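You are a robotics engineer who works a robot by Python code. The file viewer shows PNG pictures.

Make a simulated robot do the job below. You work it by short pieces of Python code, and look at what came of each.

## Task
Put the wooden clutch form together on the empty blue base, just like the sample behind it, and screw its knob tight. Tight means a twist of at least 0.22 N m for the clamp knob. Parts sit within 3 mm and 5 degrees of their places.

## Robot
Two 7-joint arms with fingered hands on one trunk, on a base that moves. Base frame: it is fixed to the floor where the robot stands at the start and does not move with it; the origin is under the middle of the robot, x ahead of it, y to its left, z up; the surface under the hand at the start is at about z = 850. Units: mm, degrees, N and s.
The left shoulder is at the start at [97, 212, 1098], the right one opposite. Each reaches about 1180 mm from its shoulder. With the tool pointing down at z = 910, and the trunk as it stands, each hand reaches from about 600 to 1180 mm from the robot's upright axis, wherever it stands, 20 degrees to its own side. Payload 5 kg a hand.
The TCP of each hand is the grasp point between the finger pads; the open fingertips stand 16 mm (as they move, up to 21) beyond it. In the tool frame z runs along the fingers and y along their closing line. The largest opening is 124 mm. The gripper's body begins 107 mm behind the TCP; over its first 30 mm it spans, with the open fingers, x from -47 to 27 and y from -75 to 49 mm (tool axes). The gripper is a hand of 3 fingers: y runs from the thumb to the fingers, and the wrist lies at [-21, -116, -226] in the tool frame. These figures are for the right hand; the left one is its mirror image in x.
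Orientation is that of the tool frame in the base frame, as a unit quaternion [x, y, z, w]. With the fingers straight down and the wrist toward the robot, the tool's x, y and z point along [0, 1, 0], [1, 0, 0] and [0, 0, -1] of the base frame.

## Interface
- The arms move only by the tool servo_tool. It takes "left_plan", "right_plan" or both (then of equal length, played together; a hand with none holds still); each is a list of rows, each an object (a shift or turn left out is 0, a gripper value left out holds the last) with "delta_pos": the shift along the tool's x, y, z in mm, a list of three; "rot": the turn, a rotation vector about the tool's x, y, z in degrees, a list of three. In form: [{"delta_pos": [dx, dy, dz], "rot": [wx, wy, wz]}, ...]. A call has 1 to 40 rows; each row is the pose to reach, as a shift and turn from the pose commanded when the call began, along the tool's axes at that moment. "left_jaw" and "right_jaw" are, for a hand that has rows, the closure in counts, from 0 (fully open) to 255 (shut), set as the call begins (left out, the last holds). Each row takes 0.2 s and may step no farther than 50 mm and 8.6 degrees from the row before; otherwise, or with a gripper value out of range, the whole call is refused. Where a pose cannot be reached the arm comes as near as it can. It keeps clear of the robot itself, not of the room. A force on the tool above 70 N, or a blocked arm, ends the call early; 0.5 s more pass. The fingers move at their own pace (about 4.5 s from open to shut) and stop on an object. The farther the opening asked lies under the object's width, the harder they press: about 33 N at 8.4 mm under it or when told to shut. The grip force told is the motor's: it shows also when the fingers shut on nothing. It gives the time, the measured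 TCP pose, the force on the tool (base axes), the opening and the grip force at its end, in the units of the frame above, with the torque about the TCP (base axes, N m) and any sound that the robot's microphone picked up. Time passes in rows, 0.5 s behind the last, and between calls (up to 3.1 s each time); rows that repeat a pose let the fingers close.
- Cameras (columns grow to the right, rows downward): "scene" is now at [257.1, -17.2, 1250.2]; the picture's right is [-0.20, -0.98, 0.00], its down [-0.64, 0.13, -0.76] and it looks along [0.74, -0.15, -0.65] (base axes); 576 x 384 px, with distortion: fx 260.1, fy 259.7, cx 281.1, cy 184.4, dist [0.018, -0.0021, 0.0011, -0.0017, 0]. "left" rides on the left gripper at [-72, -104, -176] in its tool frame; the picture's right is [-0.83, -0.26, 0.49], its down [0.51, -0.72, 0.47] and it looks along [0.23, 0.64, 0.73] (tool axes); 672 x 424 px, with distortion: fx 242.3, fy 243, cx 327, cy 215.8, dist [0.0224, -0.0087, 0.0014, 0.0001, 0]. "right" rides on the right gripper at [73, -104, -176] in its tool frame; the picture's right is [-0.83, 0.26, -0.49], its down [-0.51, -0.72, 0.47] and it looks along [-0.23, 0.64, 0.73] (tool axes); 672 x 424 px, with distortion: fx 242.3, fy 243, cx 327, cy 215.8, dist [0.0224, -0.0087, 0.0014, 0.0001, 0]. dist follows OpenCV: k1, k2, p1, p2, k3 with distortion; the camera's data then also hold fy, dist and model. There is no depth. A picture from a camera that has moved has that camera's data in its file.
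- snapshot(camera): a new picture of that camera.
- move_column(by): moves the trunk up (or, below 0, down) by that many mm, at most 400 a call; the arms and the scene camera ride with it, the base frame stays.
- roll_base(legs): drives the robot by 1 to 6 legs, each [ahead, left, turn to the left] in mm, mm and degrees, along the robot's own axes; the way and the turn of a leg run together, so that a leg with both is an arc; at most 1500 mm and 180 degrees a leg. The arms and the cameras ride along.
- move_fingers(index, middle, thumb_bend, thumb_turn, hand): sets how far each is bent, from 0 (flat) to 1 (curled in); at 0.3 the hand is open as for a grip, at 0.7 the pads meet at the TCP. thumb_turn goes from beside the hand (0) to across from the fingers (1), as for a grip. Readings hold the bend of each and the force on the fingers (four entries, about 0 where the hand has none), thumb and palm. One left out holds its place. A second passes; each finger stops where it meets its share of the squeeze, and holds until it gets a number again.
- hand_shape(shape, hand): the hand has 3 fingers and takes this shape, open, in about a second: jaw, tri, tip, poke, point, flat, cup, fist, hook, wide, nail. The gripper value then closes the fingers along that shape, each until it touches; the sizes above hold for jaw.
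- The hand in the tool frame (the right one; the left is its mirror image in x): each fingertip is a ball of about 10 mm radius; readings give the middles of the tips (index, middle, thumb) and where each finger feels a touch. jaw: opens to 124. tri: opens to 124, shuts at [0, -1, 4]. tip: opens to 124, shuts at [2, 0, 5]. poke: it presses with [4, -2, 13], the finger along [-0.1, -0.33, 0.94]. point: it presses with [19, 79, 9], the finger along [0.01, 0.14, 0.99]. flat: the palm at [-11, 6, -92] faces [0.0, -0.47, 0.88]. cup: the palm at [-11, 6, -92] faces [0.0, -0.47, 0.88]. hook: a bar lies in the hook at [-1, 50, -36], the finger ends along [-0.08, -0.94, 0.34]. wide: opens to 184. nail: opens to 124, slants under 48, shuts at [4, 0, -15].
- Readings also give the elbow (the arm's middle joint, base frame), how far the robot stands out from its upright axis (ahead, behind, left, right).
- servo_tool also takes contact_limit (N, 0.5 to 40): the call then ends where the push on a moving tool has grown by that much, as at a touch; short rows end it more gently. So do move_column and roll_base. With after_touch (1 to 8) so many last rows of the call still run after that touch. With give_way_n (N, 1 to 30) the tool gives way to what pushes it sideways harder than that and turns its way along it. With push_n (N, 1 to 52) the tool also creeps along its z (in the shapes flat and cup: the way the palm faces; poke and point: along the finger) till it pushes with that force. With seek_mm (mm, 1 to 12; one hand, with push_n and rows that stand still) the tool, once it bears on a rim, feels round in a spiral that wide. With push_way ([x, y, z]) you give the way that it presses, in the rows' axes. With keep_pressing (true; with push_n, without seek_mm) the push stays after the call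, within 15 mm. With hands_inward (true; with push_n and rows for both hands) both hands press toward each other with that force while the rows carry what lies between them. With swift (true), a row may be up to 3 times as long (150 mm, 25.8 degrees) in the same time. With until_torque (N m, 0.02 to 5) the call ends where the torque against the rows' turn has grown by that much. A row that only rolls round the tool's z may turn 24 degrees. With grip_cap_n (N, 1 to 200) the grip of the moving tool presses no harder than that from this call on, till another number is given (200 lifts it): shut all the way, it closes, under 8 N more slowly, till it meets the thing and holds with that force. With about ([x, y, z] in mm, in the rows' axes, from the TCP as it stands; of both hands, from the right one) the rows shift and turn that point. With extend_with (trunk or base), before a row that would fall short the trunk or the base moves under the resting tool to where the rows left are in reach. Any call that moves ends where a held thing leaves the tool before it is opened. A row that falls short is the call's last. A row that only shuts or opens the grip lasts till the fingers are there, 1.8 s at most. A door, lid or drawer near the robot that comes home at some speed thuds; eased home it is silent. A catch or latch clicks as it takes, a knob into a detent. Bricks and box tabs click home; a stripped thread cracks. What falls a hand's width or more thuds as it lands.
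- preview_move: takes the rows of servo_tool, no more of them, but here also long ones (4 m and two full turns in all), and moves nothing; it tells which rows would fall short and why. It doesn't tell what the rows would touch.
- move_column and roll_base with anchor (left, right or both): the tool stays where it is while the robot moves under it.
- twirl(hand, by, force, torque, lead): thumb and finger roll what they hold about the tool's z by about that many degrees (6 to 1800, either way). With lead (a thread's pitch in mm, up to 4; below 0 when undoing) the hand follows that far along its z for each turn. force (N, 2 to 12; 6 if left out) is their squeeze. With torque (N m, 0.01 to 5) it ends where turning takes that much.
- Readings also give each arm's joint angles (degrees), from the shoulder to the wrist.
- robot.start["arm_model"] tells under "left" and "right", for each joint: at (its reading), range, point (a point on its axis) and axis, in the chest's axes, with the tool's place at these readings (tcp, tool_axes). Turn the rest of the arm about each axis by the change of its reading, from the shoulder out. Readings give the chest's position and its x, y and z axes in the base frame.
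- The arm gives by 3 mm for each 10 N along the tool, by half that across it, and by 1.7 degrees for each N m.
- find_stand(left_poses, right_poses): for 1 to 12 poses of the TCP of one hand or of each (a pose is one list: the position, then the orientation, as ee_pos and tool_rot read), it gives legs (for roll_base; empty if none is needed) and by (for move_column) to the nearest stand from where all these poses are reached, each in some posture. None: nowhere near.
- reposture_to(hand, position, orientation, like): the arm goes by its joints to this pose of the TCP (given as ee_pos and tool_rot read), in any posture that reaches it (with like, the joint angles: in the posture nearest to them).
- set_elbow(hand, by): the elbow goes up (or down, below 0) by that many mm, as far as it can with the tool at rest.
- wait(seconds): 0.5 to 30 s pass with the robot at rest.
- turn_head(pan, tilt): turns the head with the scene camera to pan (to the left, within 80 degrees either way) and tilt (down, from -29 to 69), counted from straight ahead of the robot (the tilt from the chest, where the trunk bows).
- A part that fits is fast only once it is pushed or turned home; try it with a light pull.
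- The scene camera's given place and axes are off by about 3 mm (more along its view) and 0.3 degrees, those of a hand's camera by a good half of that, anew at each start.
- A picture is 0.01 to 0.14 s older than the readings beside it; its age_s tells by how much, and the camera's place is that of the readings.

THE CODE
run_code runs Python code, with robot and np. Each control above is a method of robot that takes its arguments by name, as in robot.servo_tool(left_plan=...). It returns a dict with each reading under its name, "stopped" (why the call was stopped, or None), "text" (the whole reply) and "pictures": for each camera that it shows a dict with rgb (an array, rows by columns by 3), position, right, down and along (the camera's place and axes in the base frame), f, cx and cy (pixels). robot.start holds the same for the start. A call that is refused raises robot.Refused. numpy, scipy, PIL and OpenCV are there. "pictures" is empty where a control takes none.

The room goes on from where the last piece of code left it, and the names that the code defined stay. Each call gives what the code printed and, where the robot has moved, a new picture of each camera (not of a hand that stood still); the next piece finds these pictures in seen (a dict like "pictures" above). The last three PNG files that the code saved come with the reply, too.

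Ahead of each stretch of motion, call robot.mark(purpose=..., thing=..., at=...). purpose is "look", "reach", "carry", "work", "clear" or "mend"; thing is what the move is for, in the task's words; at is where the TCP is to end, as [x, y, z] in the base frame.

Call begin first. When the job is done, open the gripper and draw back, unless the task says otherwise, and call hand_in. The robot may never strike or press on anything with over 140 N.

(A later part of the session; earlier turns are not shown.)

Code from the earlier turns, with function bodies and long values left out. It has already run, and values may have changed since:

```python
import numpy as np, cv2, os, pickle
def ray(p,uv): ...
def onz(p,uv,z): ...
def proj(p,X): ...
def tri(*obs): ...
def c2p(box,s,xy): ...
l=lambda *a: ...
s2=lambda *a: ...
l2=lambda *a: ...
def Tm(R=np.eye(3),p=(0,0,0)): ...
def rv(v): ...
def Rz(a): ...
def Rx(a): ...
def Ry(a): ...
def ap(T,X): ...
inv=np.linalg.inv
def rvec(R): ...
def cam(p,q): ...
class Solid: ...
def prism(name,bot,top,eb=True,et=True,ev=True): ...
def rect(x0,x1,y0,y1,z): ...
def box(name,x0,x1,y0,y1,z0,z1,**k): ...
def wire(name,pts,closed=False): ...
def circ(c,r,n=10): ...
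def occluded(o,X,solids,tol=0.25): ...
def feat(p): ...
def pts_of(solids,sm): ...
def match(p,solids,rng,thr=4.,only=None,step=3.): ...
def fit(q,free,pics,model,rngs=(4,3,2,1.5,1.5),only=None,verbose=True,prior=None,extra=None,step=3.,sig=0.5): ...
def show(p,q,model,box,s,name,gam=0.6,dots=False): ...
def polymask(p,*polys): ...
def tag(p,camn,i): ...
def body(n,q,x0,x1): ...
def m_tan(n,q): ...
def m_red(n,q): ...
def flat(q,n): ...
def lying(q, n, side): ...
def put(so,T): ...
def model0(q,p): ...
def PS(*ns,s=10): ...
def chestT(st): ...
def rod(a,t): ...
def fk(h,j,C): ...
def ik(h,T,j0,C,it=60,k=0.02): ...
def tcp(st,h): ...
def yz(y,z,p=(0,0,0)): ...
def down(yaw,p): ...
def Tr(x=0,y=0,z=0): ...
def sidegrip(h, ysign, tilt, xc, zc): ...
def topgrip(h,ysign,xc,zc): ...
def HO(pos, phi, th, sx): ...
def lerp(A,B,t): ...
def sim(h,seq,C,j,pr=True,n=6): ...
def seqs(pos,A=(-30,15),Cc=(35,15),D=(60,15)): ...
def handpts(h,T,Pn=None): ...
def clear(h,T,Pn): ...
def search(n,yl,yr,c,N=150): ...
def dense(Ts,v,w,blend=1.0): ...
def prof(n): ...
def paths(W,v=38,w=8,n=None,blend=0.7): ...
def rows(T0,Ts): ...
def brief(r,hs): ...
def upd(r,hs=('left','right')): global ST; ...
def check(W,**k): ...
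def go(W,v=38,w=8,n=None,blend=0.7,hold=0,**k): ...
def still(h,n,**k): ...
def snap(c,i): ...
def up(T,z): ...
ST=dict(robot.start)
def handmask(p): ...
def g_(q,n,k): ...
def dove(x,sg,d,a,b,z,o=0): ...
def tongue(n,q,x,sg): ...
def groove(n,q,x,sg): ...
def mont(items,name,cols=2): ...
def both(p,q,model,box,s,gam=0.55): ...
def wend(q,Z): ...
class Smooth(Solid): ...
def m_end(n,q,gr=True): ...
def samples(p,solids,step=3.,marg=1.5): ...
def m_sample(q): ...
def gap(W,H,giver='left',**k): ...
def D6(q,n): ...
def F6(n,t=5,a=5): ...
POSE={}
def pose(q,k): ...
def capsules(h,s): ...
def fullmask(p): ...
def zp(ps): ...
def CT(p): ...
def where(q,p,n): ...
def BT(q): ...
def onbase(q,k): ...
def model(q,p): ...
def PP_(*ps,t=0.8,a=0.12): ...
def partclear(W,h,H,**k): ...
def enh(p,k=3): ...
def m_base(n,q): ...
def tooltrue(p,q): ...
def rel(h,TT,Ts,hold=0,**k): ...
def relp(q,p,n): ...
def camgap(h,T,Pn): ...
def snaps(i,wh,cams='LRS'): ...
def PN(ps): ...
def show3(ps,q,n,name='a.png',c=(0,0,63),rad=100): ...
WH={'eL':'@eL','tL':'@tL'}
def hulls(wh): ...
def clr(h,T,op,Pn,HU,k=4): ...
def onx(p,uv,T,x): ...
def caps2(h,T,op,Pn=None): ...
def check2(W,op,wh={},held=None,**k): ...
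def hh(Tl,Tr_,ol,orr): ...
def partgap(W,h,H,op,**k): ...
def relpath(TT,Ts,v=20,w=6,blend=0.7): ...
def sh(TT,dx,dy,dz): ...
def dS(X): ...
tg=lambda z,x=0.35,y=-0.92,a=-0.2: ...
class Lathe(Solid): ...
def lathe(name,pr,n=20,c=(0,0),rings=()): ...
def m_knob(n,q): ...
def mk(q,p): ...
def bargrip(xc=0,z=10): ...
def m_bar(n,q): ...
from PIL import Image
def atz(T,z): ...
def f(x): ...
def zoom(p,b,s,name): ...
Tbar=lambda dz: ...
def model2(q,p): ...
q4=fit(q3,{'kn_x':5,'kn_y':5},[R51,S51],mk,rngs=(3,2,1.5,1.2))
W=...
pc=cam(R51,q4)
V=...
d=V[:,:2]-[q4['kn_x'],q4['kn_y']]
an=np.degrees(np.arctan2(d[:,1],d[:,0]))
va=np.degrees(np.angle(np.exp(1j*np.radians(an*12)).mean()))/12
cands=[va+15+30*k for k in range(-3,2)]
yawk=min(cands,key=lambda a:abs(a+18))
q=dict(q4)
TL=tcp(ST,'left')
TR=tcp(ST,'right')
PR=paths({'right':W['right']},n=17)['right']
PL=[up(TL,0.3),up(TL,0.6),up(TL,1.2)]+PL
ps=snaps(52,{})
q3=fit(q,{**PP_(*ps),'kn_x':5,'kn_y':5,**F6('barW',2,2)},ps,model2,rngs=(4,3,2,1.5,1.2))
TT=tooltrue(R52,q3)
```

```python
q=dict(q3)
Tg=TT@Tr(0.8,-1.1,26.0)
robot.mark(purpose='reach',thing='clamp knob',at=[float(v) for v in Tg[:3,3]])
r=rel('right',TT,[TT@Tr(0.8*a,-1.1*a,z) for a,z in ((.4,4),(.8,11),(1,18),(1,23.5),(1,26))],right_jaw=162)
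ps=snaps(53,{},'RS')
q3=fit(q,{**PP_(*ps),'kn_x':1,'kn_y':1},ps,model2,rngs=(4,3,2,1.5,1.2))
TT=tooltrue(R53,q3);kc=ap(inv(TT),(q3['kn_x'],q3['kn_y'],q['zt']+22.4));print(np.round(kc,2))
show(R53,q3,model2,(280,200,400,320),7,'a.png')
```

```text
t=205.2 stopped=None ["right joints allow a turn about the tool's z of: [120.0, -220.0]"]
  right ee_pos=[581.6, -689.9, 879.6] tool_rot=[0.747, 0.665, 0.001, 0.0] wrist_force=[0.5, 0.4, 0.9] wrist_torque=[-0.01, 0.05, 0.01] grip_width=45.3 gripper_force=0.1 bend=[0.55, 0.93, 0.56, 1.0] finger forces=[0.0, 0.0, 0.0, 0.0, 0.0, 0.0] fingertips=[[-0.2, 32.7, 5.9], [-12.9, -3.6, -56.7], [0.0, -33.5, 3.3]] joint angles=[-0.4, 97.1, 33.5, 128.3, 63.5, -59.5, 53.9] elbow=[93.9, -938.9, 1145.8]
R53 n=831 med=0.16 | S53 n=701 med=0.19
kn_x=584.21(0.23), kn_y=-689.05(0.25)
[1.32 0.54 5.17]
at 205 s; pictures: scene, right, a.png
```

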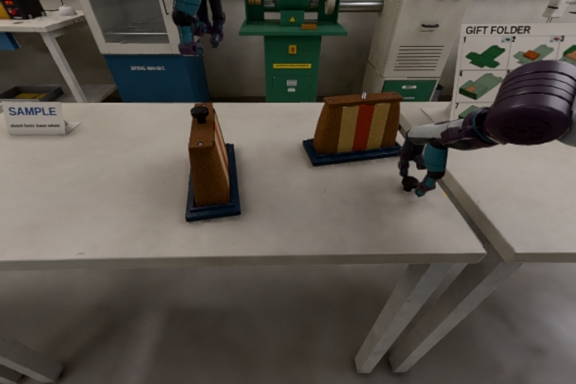

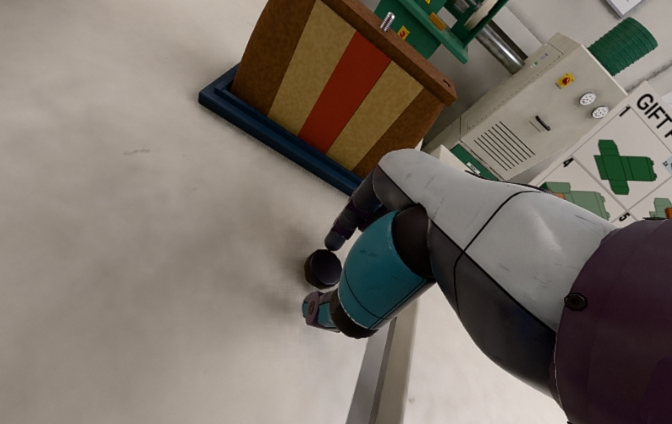

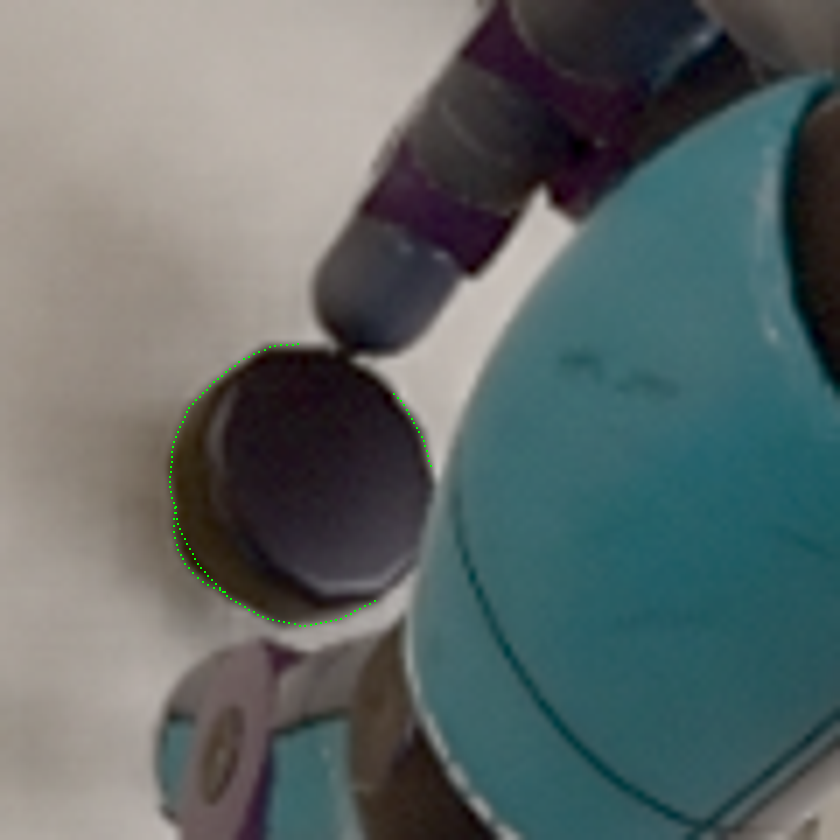

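```python
r=rel('right',TT,[TT@Tr(0.9,0.6,0.5)],hold=4,right_jaw=255,grip_cap_n=8)
def knpose(q,p):
    k=p.get('where',{}).get('kn')
    return flat(q,'kn') if k is None else where(q,p,'kn')
def mk(q,p): return put(m_knob('kn',q),knpose(q,p))+put(m_knob('Skn',q),flat(q,'S')@Tr(q.get('skx',0),q.get('sky',0),q['bh']+q['H']+q['ah']))
ps=snaps(54,{},'RS')
q3=fit(q,{**PP_(*ps),'kn_x':2,'kn_y':2},ps,model2,rngs=(4,3,2,1.5,1.2))
TT=tooltrue(R54,q3);HK=inv(TT)@flat(q3,'kn');print(np.round(HK,3))
show(R54,q3,model2,(280,200,400,320),7,'a.png')
Tkn=lambda dz,x=0.2,y=-0.5: Tm(p=ap(BT(q),(x,y,q['H']+10+dz)))@inv(HK)
TR=tcp(ST,'right')
W={'right':[up(TR,40),atz(lerp(TR,Tkn(0),0.25),1030),atz(lerp(TR,Tkn(0),0.7),1075),Tkn(24)]}
check2(W,35,held={'right':(HK,np.array([[0,0,0.]]))})
```

```text
t=206.7 stopped=None ["right joints allow a turn about the tool's z of: [120.0, -220.0]"]
  right ee_pos=[583.5, -690.8, 879.6] tool_rot=[0.747, 0.665, 0.001, 0.001] wrist_force=[-0.2, -0.5, 0.8] mean force=[0.18, 0.25, 0.1] wrist_torque=[0.05, -0.01, -0.01] grip_width=32.6 gripper_force=8.2 bend=[0.6, 0.95, 0.59, 1.0] finger forces=[5.4, 0.0, 0.0, 0.0, 5.4, 0.0] fingertips=[[2.1, 23.9, 3.9], [-13.1, -4.5, -61.6], [0.6, -26.4, 3.0]] touch=[[0.5, 17.1, 4.5], None, [0.5, -16.8, 4.2]] joint angles=[-0.5, 97.2, 33.5, 128.1, 63.5, -59.3, 53.9] elbow=[98.3, -938.7, 1145.8]
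R54 n=819 med=0.14 | S54 n=701 med=0.19
kn_x=583.34(0.33), kn_y=-689.44(0.26)
[[ 0.11  0.99  0.    0.9 ]
 [ 0.99 -0.11  0.   -1.87]
 [ 0.    0.   -1.   27.24]
 [ 0.    0.    0.    1.  ]]
rows 10 ['every row is in reach']
  right margin 16 camgap 65 [ -7. 126.  46. 100.  90. -55.  46.] [(('kn', 'part'), -6), (('kn', 'thumb'), -2), (('ta', 'part'), 17), (('br', 'part'), 24), (('kn', 'fing'), 27), (('ta', 'fing'), 30)]
at 207 s; pictures: scene, right, a.png
```

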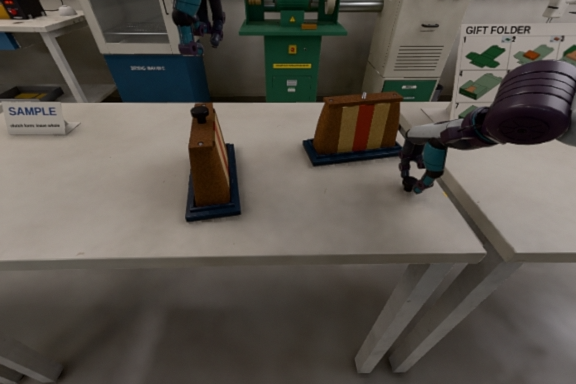

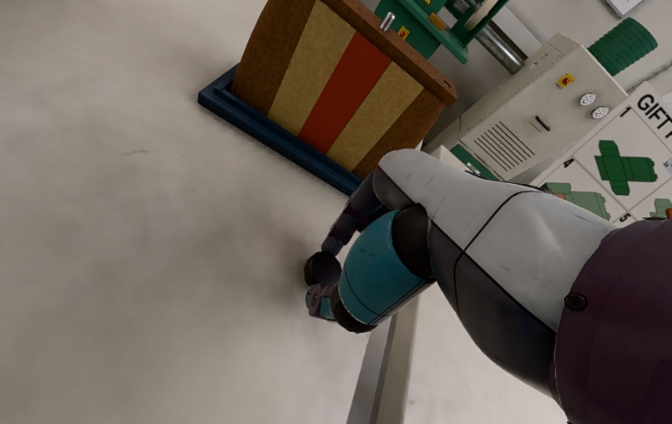

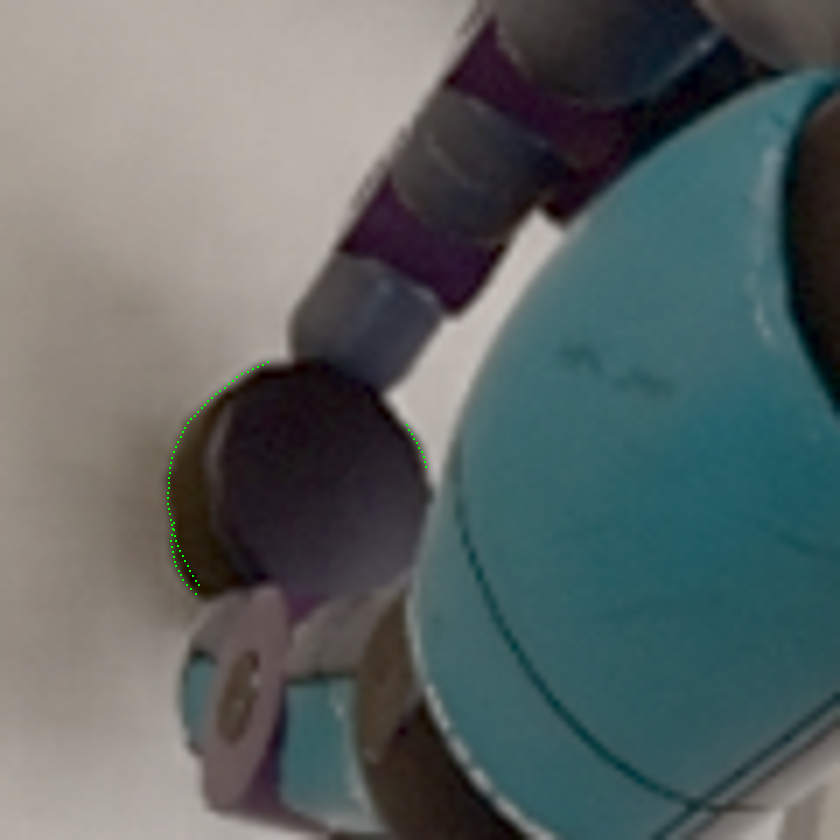

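```python
robot.mark(purpose='carry',thing='clamp knob',at=[float(v) for v in Tkn(10)[:3,3]])
r=go(W,n=14)
POSE['h55']=HK
ps=snaps(55,{'kn':('R55','h55')})
q3=fit(q,{**PP_(*ps),**F6('h55',2,3)},ps,model2,rngs=(4,3,2,1.5,1.2))
relp(q3,R55,'kn');print(np.round(pose(q3,'h55'),3))
def showk(ps,q,name='a.png',rad=40,c=(0,0,5),lines=True):
    it=[]
    for p in ps:
        pc=cam(p,q);X=ap(knpose(q,p),c);u=proj(pc,X);h=int(pc['f']*rad/((X-pc['position'])@pc['along']));b=tuple(int(v) for v in(u[0]-h,u[1]-h,u[0]+h,u[1]+h))
        if lines: it.append(lambda f,p=p,b=b,h=h:show(p,q,model2,b,350/h,f))
        else: it.append(lambda f,p=p,b=b,h=h:Image.fromarray(p['rgb']).crop(b).resize((700,700),Image.BICUBIC).point(lambda v:int(255*(v/255)**0.6)).save(f))
    mont(it,name)
showk(ps,q3)
```

```text
t=210.2 stopped=None ["right joints allow a turn about the tool's z of: [110.0, -140.0]"]
  right ee_pos=[767.8, -644.1, 1050.3] tool_rot=[0.744, 0.668, 0.0, 0.0] wrist_force=[0.8, -0.1, 0.0] wrist_torque=[0.05, 0.02, 0.03] grip_width=31.7 gripper_force=8.3 bend=[0.6, 1.0, 0.6, 1.0] finger forces=[6.9, 0.0, 0.0, 0.0, 6.8, 0.1] fingertips=[[1.4, 24.4, 5.5], [-13.4, -3.1, -70.4], [-1.1, -24.4, 2.9]] touch=[[1.0, 16.8, 5.9], None, [-0.3, -16.7, 4.2]] joint angles=[-7.0, 126.3, 46.2, 100.4, 89.4, -55.1, 46.1] elbow=[254.4, -849.4, 1311.0]
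L55 n=1165 med=0.20 | R55 n=660 med=0.23 | S55 n=707 med=0.20
h55_t0=0.87(0.29), h55_t1=-0.12(0.45), h55_t2=-0.44(0.45), h55_r0=-0.20(0.92), h55_r1=-0.44(1.00), h55_r2=-0.28(2.98)
kn on base [ -1.69   1.21 156.35] [-0.22 -0.34 94.73] top [ -2.12   0.43 281.91]
[[ 0.11  0.99  0.    0.88]
 [ 0.99 -0.11 -0.01 -0.99]
 [-0.    0.   -1.   27.68]
 [ 0.    0.    0.    1.  ]]
at 210 s; pictures: scene, right, a.png
```

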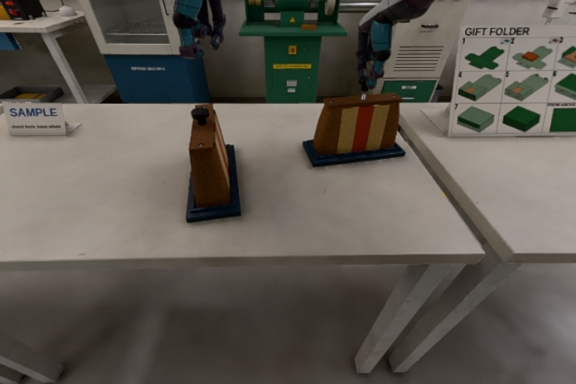

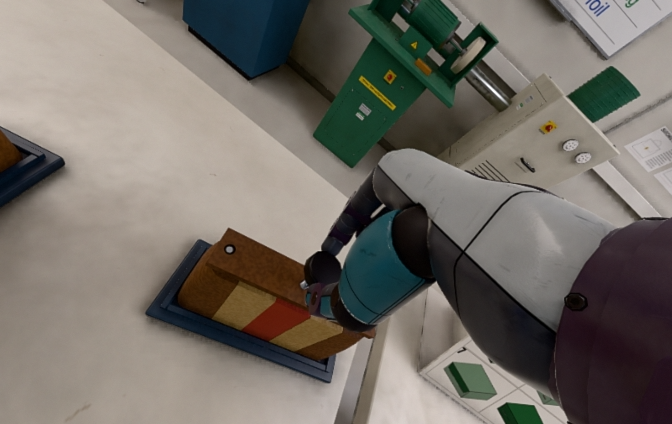

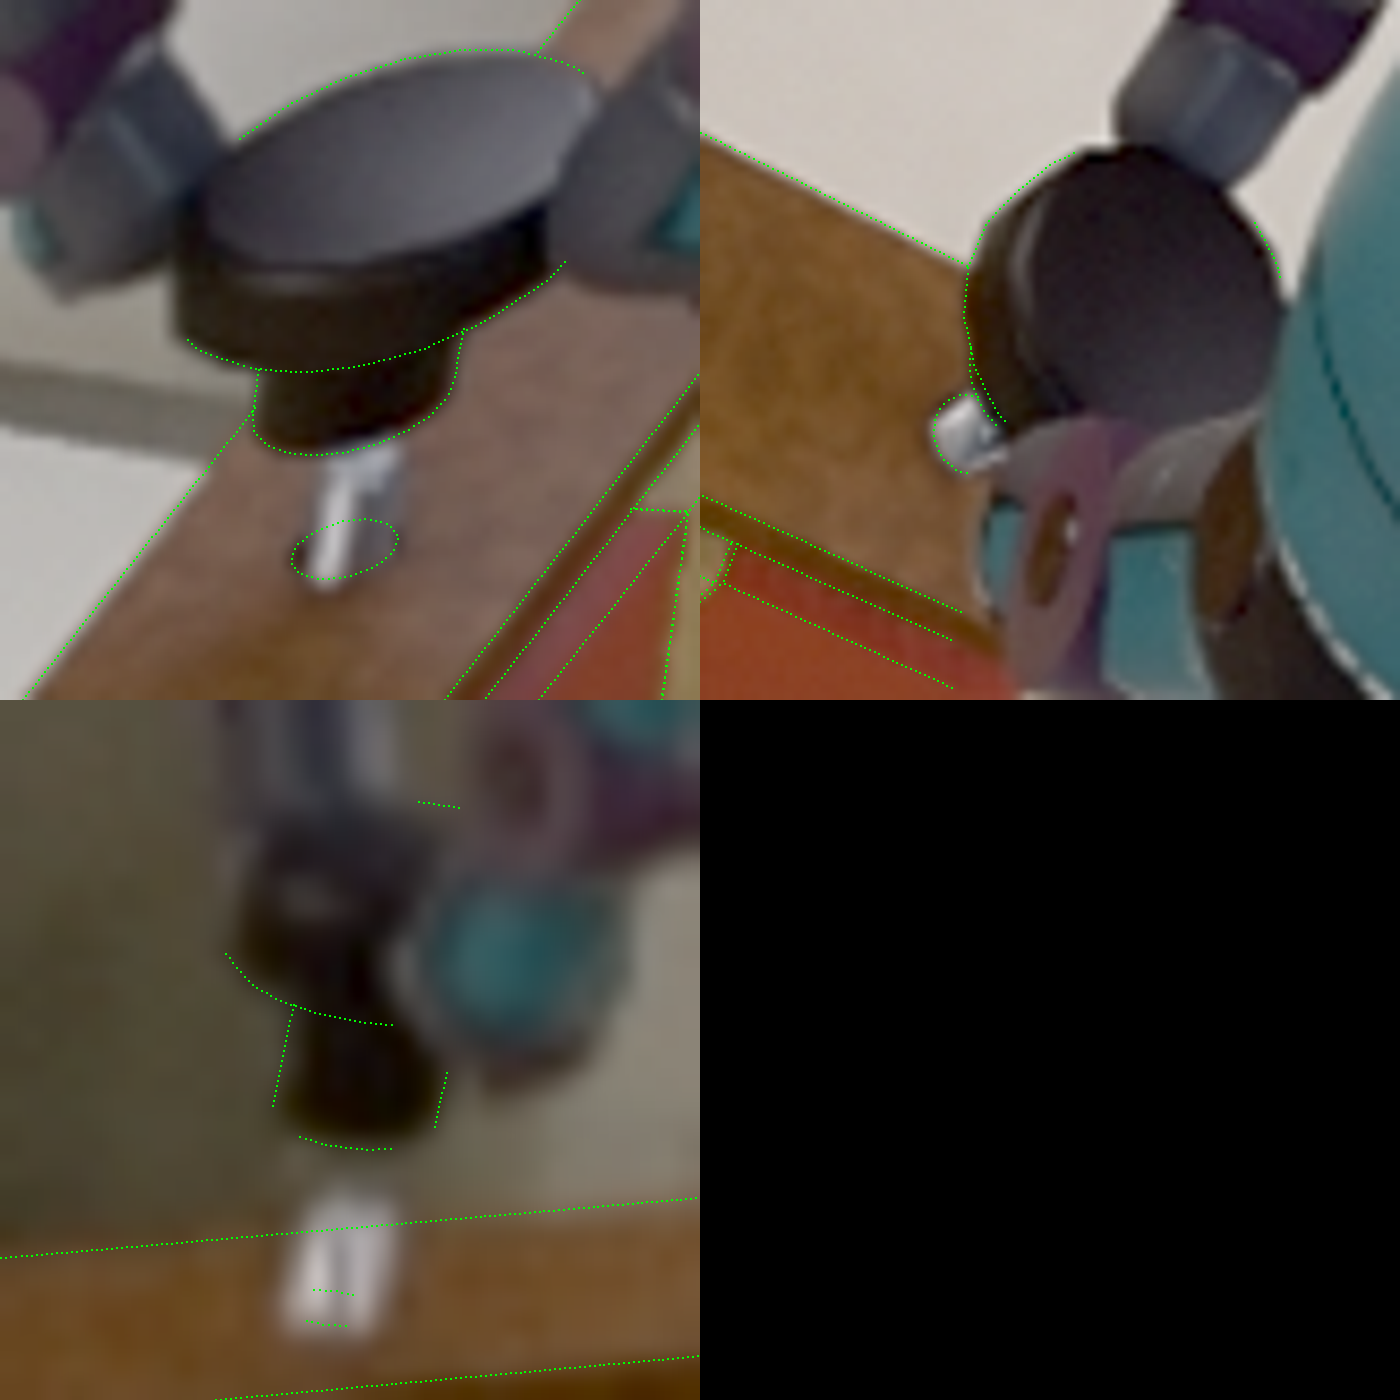

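```python
def model3(q,p): return model2(q,p)+put([lathe('stud',[(q['sr'],10.2),(q['sr'],q['sh'])])],BT(q)@Tr(q['sx'],q['sy'],q['H']))
q5=dict(q3);q5.update(sr=3.5,sh=22,sx=0.2,sy=-0.5)
pp=[L52,R52,R54,L51,L55,S55,R55]
q5=fit(q5,{**PP_(*pp),**F6('h55',2,3),**F6('h51',2,3),'sr':1,'sh':2,'sx':2,'sy':2},pp,model3,rngs=(3,2,1.5,1.2))
relp(q5,R55,'kn')
it=[]
for p in pp[:4]:
    pc=cam(p,q5);X=ap(BT(q5),(0,0,q['H']+15));u=proj(pc,X);h=20;b=tuple(int(v) for v in(u[0]-h,u[1]-h,u[0]+h,u[1]+h))
    it.append(lambda f,p=p,b=b,h=h:show(p,q5,model3,b,350/h,f))
mont(it,'a.png')
```

```text
L52 n=1233 med=0.19 | R52 n=814 med=0.14 | R54 n=831 med=0.15 | L51 n=834 med=0.18 | L55 n=1170 med=0.19 | S55 n=708 med=0.20 | R55 n=674 med=0.21
h55_t0=0.71(0.29), h55_t1=-0.05(0.44), h55_t2=-0.10(0.44), h55_r0=-0.28(0.90), h55_r1=-0.52(1.00), h55_r2=-0.57(2.98), h51_t0=-0.04(0.09), h51_t1=0.01(0.32), h51_t2=0.52(0.36), h51_r0=-0.32(0.44), h51_r1=-0.30(0.34), h51_r2=0.02(0.21), sr=3.51(0.10), sh=22.03(0.16), sx=-0.73(0.12), sy=-1.06(0.18)
kn on base [ -1.8    1.16 156.4 ] [-0.35 -0.36 94.39] top [ -2.51   0.32 281.97]
at 210 s; pictures: a.png
```

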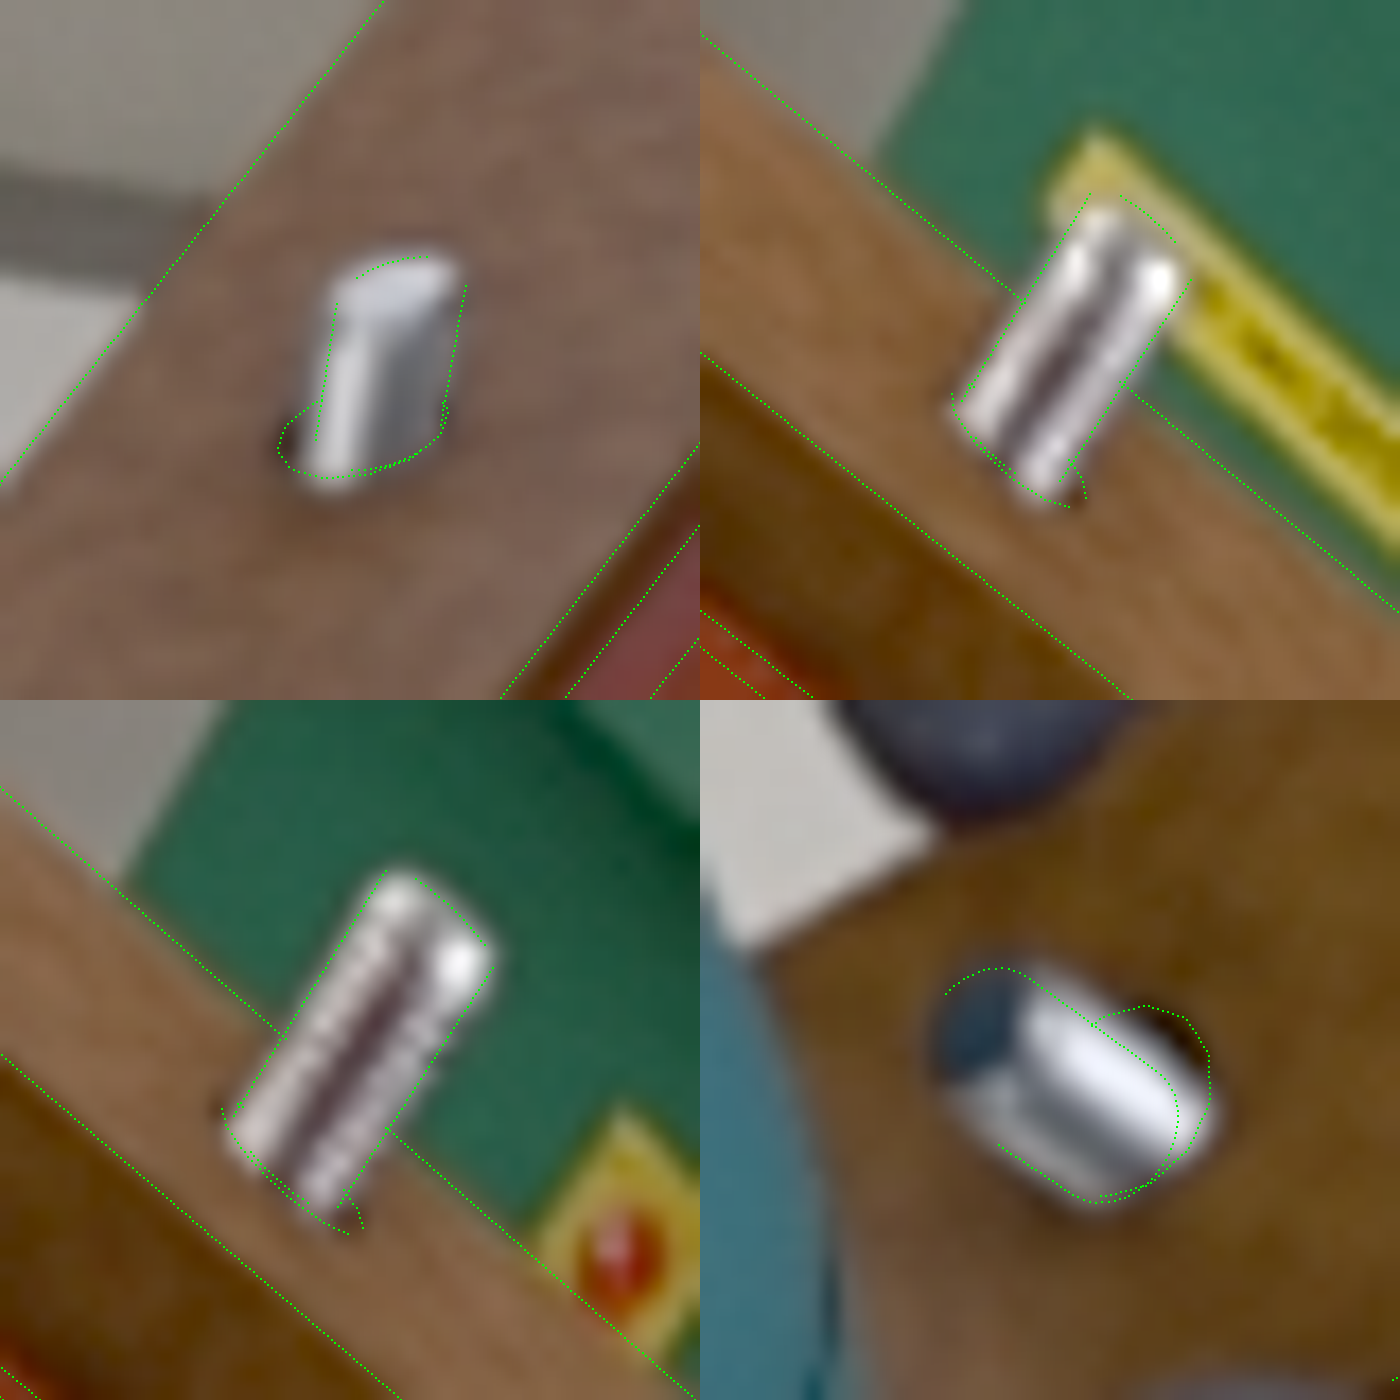

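```python
q.update(sr=3.5,sh=22,sx=-0.65,sy=-0.95)
TT=tooltrue(R55,q5);HK=pose(q5,'h55')
r=rel('right',TT,[sh(TT,1.15*a,-2.1*a,-z) for a,z in ((.5,1.5),(1,4),(1,6))])
POSE['h56']=HK
ps=snaps(56,{'kn':('R56','h56')})
q3=fit(q,{**PP_(*ps),**F6('h56',2,2)},ps,model3,rngs=(4,3,2,1.5,1.2))
P_=relp(q3,R56,'kn')
```

```text
t=211.2 stopped=None ["right joints allow a turn about the tool's z of: [110.0, -150.0]"]
  right ee_pos=[766.9, -644.6, 1041.8] tool_rot=[0.744, 0.668, 0.0, 0.0] wrist_force=[0.8, 0.5, -0.2] wrist_torque=[-0.04, -0.01, 0.01] grip_width=31.7 gripper_force=8.2 bend=[0.6, 1.0, 0.6, 1.0] finger forces=[6.8, 0.0, 0.0, 0.0, 6.8, 0.0] fingertips=[[1.4, 24.4, 5.5], [-13.4, -3.1, -70.4], [-1.1, -24.4, 2.9]] touch=[[1.2, 16.5, 6.3], None, [0.0, -16.4, 3.3]] joint angles=[-7.3, 126.1, 45.8, 100.8, 88.8, -54.6, 46.4] elbow=[255.7, -848.0, 1308.2]
L56 n=1156 med=0.19 | R56 n=653 med=0.21 | S56 n=706 med=0.21
h56_t0=-0.05(0.30), h56_t1=-0.22(0.55), h56_t2=-0.25(0.49), h56_r0=-0.39(1.10), h56_r1=0.43(1.06), h56_r2=-0.18(1.99)
kn on base [  0.13   0.91 148.64] [-0.74  0.15 94.52] top [ -1.51   1.1  274.19]
at 211 s; pictures: scene, right
```

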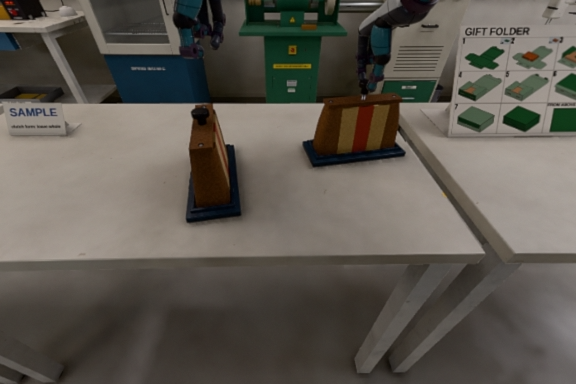

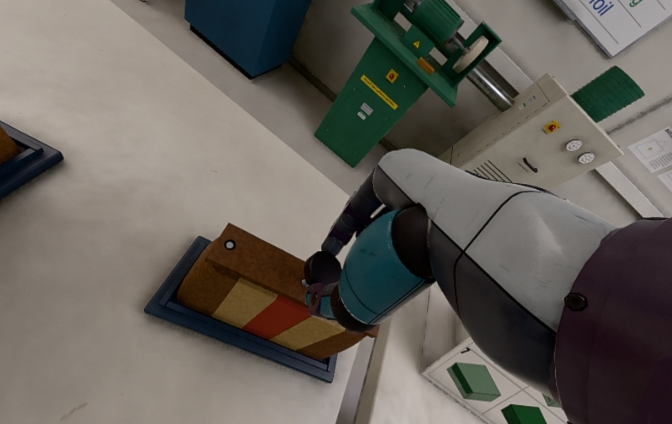

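```python
TT=tooltrue(R56,q3);HK=pose(q3,'h56')
r=rel('right',TT,[sh(TT,-0.5,-1.4,0)])
def meask(i,t=2,a=2):
    global q3,TT,HK,P_,ps
    POSE['h%d'%i]=HK
    ps=snaps(i,{'kn':('R%d'%i,'h%d'%i)})
    q3=fit(q,{**PP_(*ps),**F6('h%d'%i,t,a)},ps,model3,rngs=(4,3,2,1.5,1.2))
    P_=relp(q3,ps[1],'kn');TT=tooltrue(ps[1],q3);HK=pose(q3,'h%d'%i);print('head centre in tool',np.round(ap(HK,(0,0,22.4)),2))
meask(57)
```

```text
t=211.6 stopped=None ["right joints allow a turn about the tool's z of: [110.0, -150.0]"]
  right ee_pos=[766.8, -645.1, 1043.9] tool_rot=[0.744, 0.668, 0.001, 0.0] wrist_force=[-0.9, 0.2, -0.1] wrist_torque=[0.03, 0.01, -0.04] grip_width=31.7 gripper_force=7.9 bend=[0.6, 1.0, 0.6, 1.0] finger forces=[6.8, 0.0, 0.0, 0.0, 6.9, 0.0] fingertips=[[1.4, 24.4, 5.5], [-13.4, -3.1, -70.4], [-1.1, -24.4, 2.9]] touch=[[0.6, 16.7, 6.6], None, [-0.5, -16.9, 3.7]] joint angles=[-7.1, 126.0, 45.8, 101.1, 88.7, -54.7, 46.7] elbow=[255.4, -850.9, 1309.3]
L57 n=1169 med=0.18 | R57 n=658 med=0.23 | S57 n=706 med=0.21
h57_t0=0.16(0.30), h57_t1=-0.41(0.49), h57_t2=-0.53(0.45), h57_r0=-0.44(0.93), h57_r1=0.49(0.91), h57_r2=-0.11(1.99)
kn on base [ -0.85  -0.12 149.29] [-1.13  0.55 94.44] top [ -3.41   0.89 274.83]
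head centre in tool [ 0.78 -0.79  5.72]
at 212 s; pictures: scene
```

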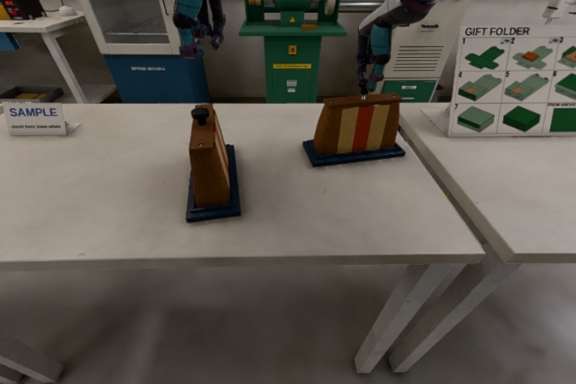

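```python
r=rel('right',TT,[sh(TT,0.15,-0.7,-z) for z in (0.5,1.5,2.5,3.5,4.5,5.5,6.5,7.5,8.5,9.5,10.5,11.5,12.5,13.5)],contact_limit=2)
meask(58);showk(ps,q3)
```

```text
t=213.2 stopped=stopped in row 6 (right hand): the force on the tool changed by as much as was asked; the commanded pose now lies on the row's line, as far along as the tool got ["right joints allow a turn about the tool's z of: [110.0, -150.0]", "stopped in row 6 (right hand): the force on the tool changed by as much as was asked; the commanded pose now lies on the row's line, as far along as the tool got"]
  right ee_pos=[764.8, -643.4, 1042.0] tool_rot=[0.744, 0.668, 0.0, 0.0] wrist_force=[0.6, 0.2, 0.6] wrist_torque=[0.03, -0.02, -0.02] grip_width=32.6 gripper_force=7.8 bend=[0.6, 1.0, 0.59, 1.0] finger forces=[6.9, 0.0, 0.0, 0.0, 6.7, 0.1] fingertips=[[1.6, 23.7, 4.9], [-13.4, -3.1, -70.4], [1.2, -24.9, 3.2]] touch=[[0.8, 17.2, 5.2], None, [0.8, -16.8, 4.0]] joint angles=[-7.1, 125.9, 45.7, 101.4, 88.5, -54.6, 46.9] elbow=[255.4, -852.3, 1306.8]
L58 n=1160 med=0.18 | R58 n=646 med=0.22 | S58 n=703 med=0.19
h58_t0=0.01(0.32), h58_t1=0.45(0.50), h58_t2=0.40(0.46), h58_r0=-0.28(0.94), h58_r1=-0.49(0.91), h58_r2=-0.16(1.98)
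kn on base [ -1.74  -1.8  147.57] [-1.47  0.09 94.27] top [ -4.98  -1.85 273.1 ]
head centre in tool [ 1.32 -1.02  5.34]
at 213 s; pictures: scene, a.png
```

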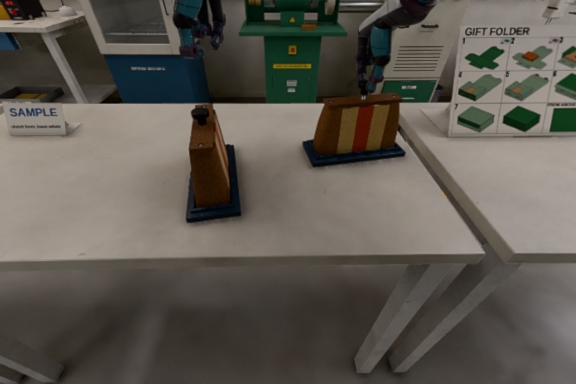

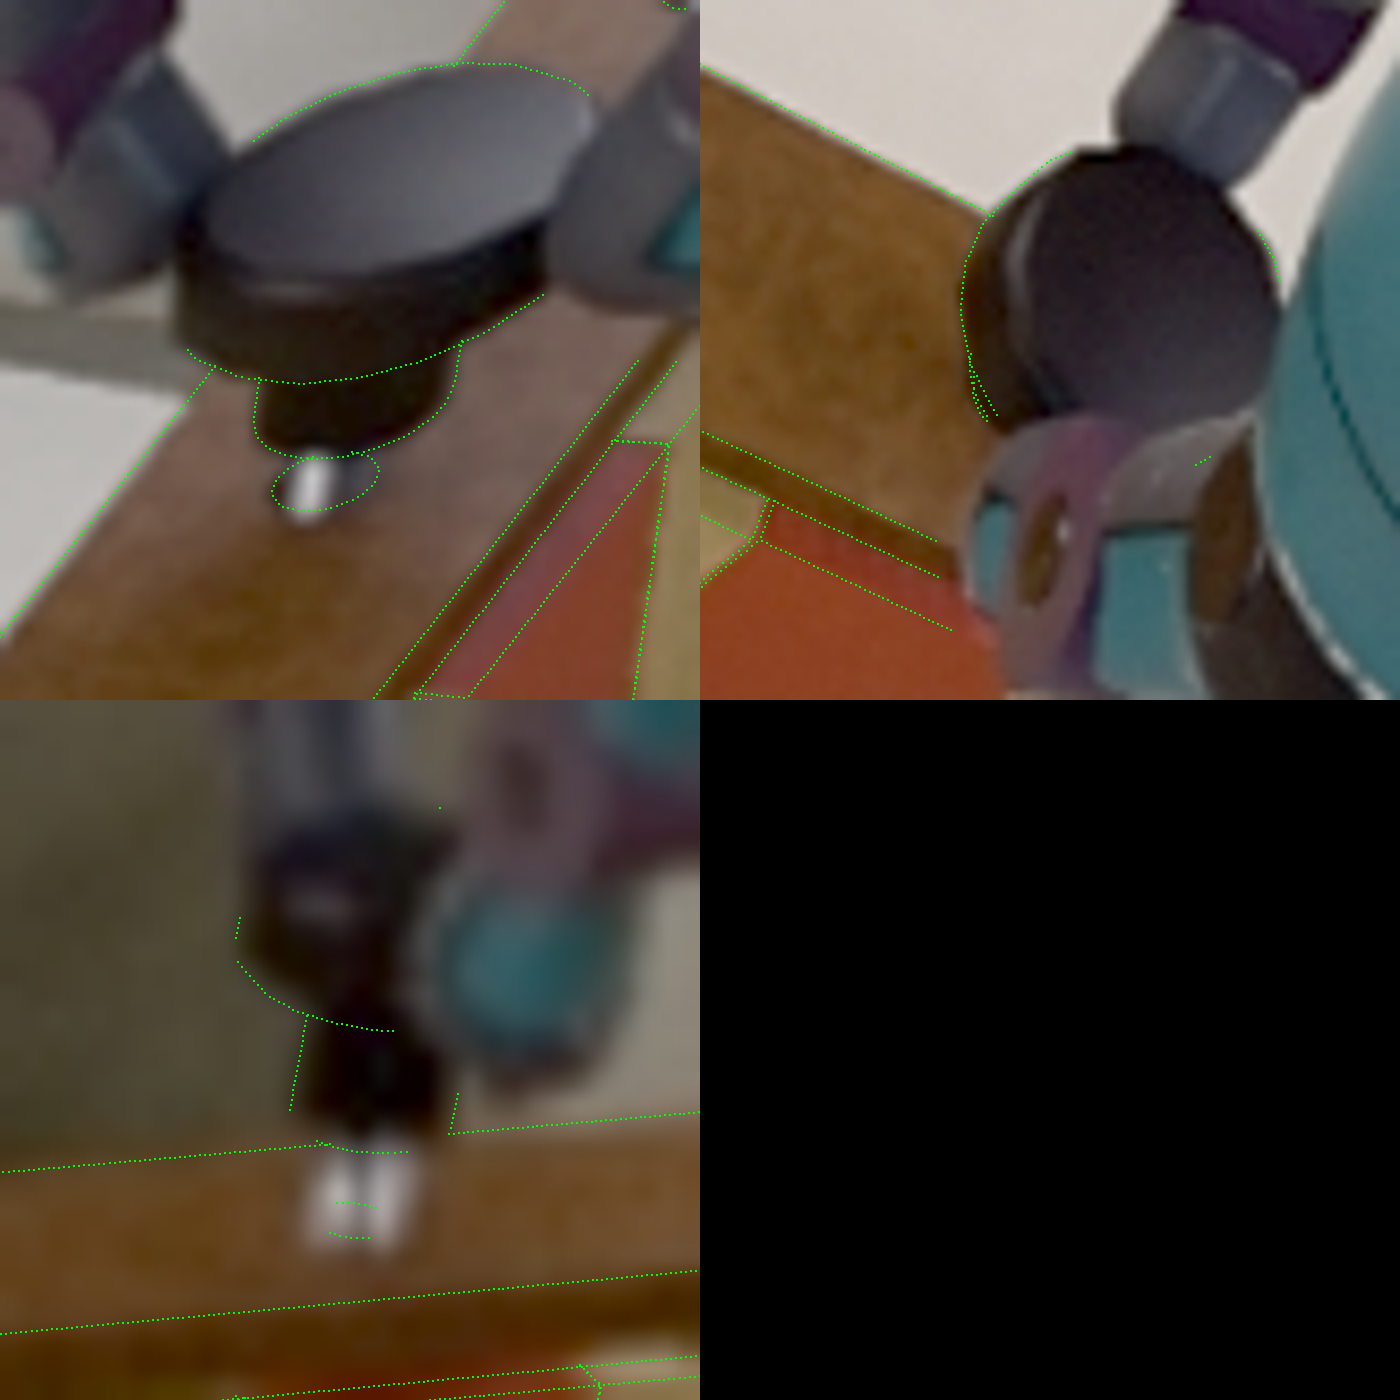

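```python
r=rel('right',TT,[sh(TT,0.9,0.7,0.2)])
HK[:3,:3]=pose(q5,'h55')[:3,:3]
meask(59)
```

```text
t=213.9 stopped=None ["right joints allow a turn about the tool's z of: [110.0, -150.0]"]
  right ee_pos=[767.1, -644.7, 1042.1] tool_rot=[0.744, 0.668, 0.0, 0.0] wrist_force=[-0.3, 0.5, 0.0] wrist_torque=[-0.01, 0.0, 0.0] grip_width=32.6 gripper_force=8.0 bend=[0.6, 1.0, 0.59, 1.0] finger forces=[6.6, 0.0, 0.0, 0.0, 6.6, 0.0] fingertips=[[1.6, 23.7, 4.9], [-13.4, -3.1, -70.4], [1.2, -24.9, 3.2]] touch=[[2.7, 17.0, 4.7], None, [1.4, -16.5, 4.0]] joint angles=[-7.2, 126.0, 45.7, 101.1, 88.6, -54.5, 46.7] elbow=[253.7, -849.3, 1307.5]
L59 n=1159 med=0.19 | R59 n=650 med=0.21 | S59 n=702 med=0.20
h59_t0=-0.13(0.30), h59_t1=0.23(0.52), h59_t2=0.02(0.46), h59_r0=-0.76(1.01), h59_r1=0.28(0.93), h59_r2=-0.07(1.99)
kn on base [ -1.37  -0.52 147.26] [-1.09 -0.02 94.65] top [ -3.75  -0.74 272.81]
head centre in tool [ 1.39 -1.22  5.31]
at 214 s; pictures: scene
```

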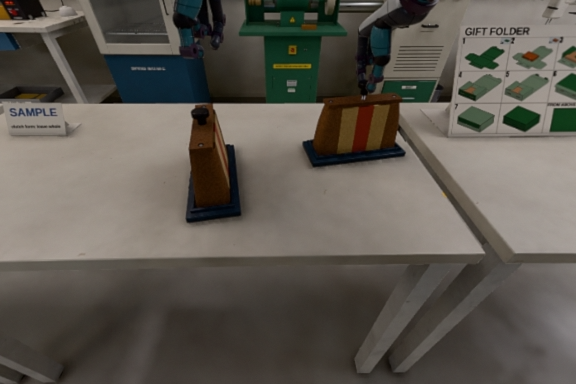

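```python
r=rel('right',TT,[sh(TT,0.9,-0.2,-z) for z in (0,0.5,1.2,2,3,4,5,6,7,8,9,10,11,12)],contact_limit=2.5)
meask(60);showk(ps,q3)
```

```text
t=216.8 stopped=stopped in row 12 (right hand): the force on the tool changed by as much as was asked; the commanded pose now lies on the row's line, as far along as the tool got ["right joints allow a turn about the tool's z of: [110.0, -150.0]", "stopped in row 12 (right hand): the force on the tool changed by as much as was asked; the commanded pose now lies on the row's line, as far along as the tool got"]
  right ee_pos=[765.9, -645.3, 1035.1] tool_rot=[0.744, 0.668, 0.0, 0.0] wrist_force=[0.4, 0.7, 1.2] wrist_torque=[0.03, 0.01, -0.01] grip_width=31.1 gripper_force=8.2 bend=[0.6, 1.0, 0.61, 1.0] finger forces=[6.7, 0.1, 0.0, 0.0, 6.4, 0.0] fingertips=[[1.6, 23.7, 4.9], [-13.4, -3.1, -70.4], [0.8, -25.0, 3.5]] touch=[[1.2, 16.7, 5.6], None, [0.0, -16.7, 5.2]] joint angles=[-7.5, 125.8, 45.4, 101.4, 88.1, -54.0, 47.0] elbow=[254.1, -852.1, 1305.1]
L60 n=1153 med=0.19 | R60 n=627 med=0.21 | S60 n=698 med=0.20
h60_t0=0.38(0.34), h60_t1=-0.34(0.56), h60_t2=-0.54(0.52), h60_r0=0.10(1.07), h60_r1=-0.13(0.99), h60_r2=-0.17(1.99)
kn on base [  0.18  -0.46 140.38] [-1.01 -0.18 94.49] top [ -2.    -1.03 265.93]
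head centre in tool [ 1.04 -0.85  5.84]
at 217 s; pictures: scene, right, a.png
```

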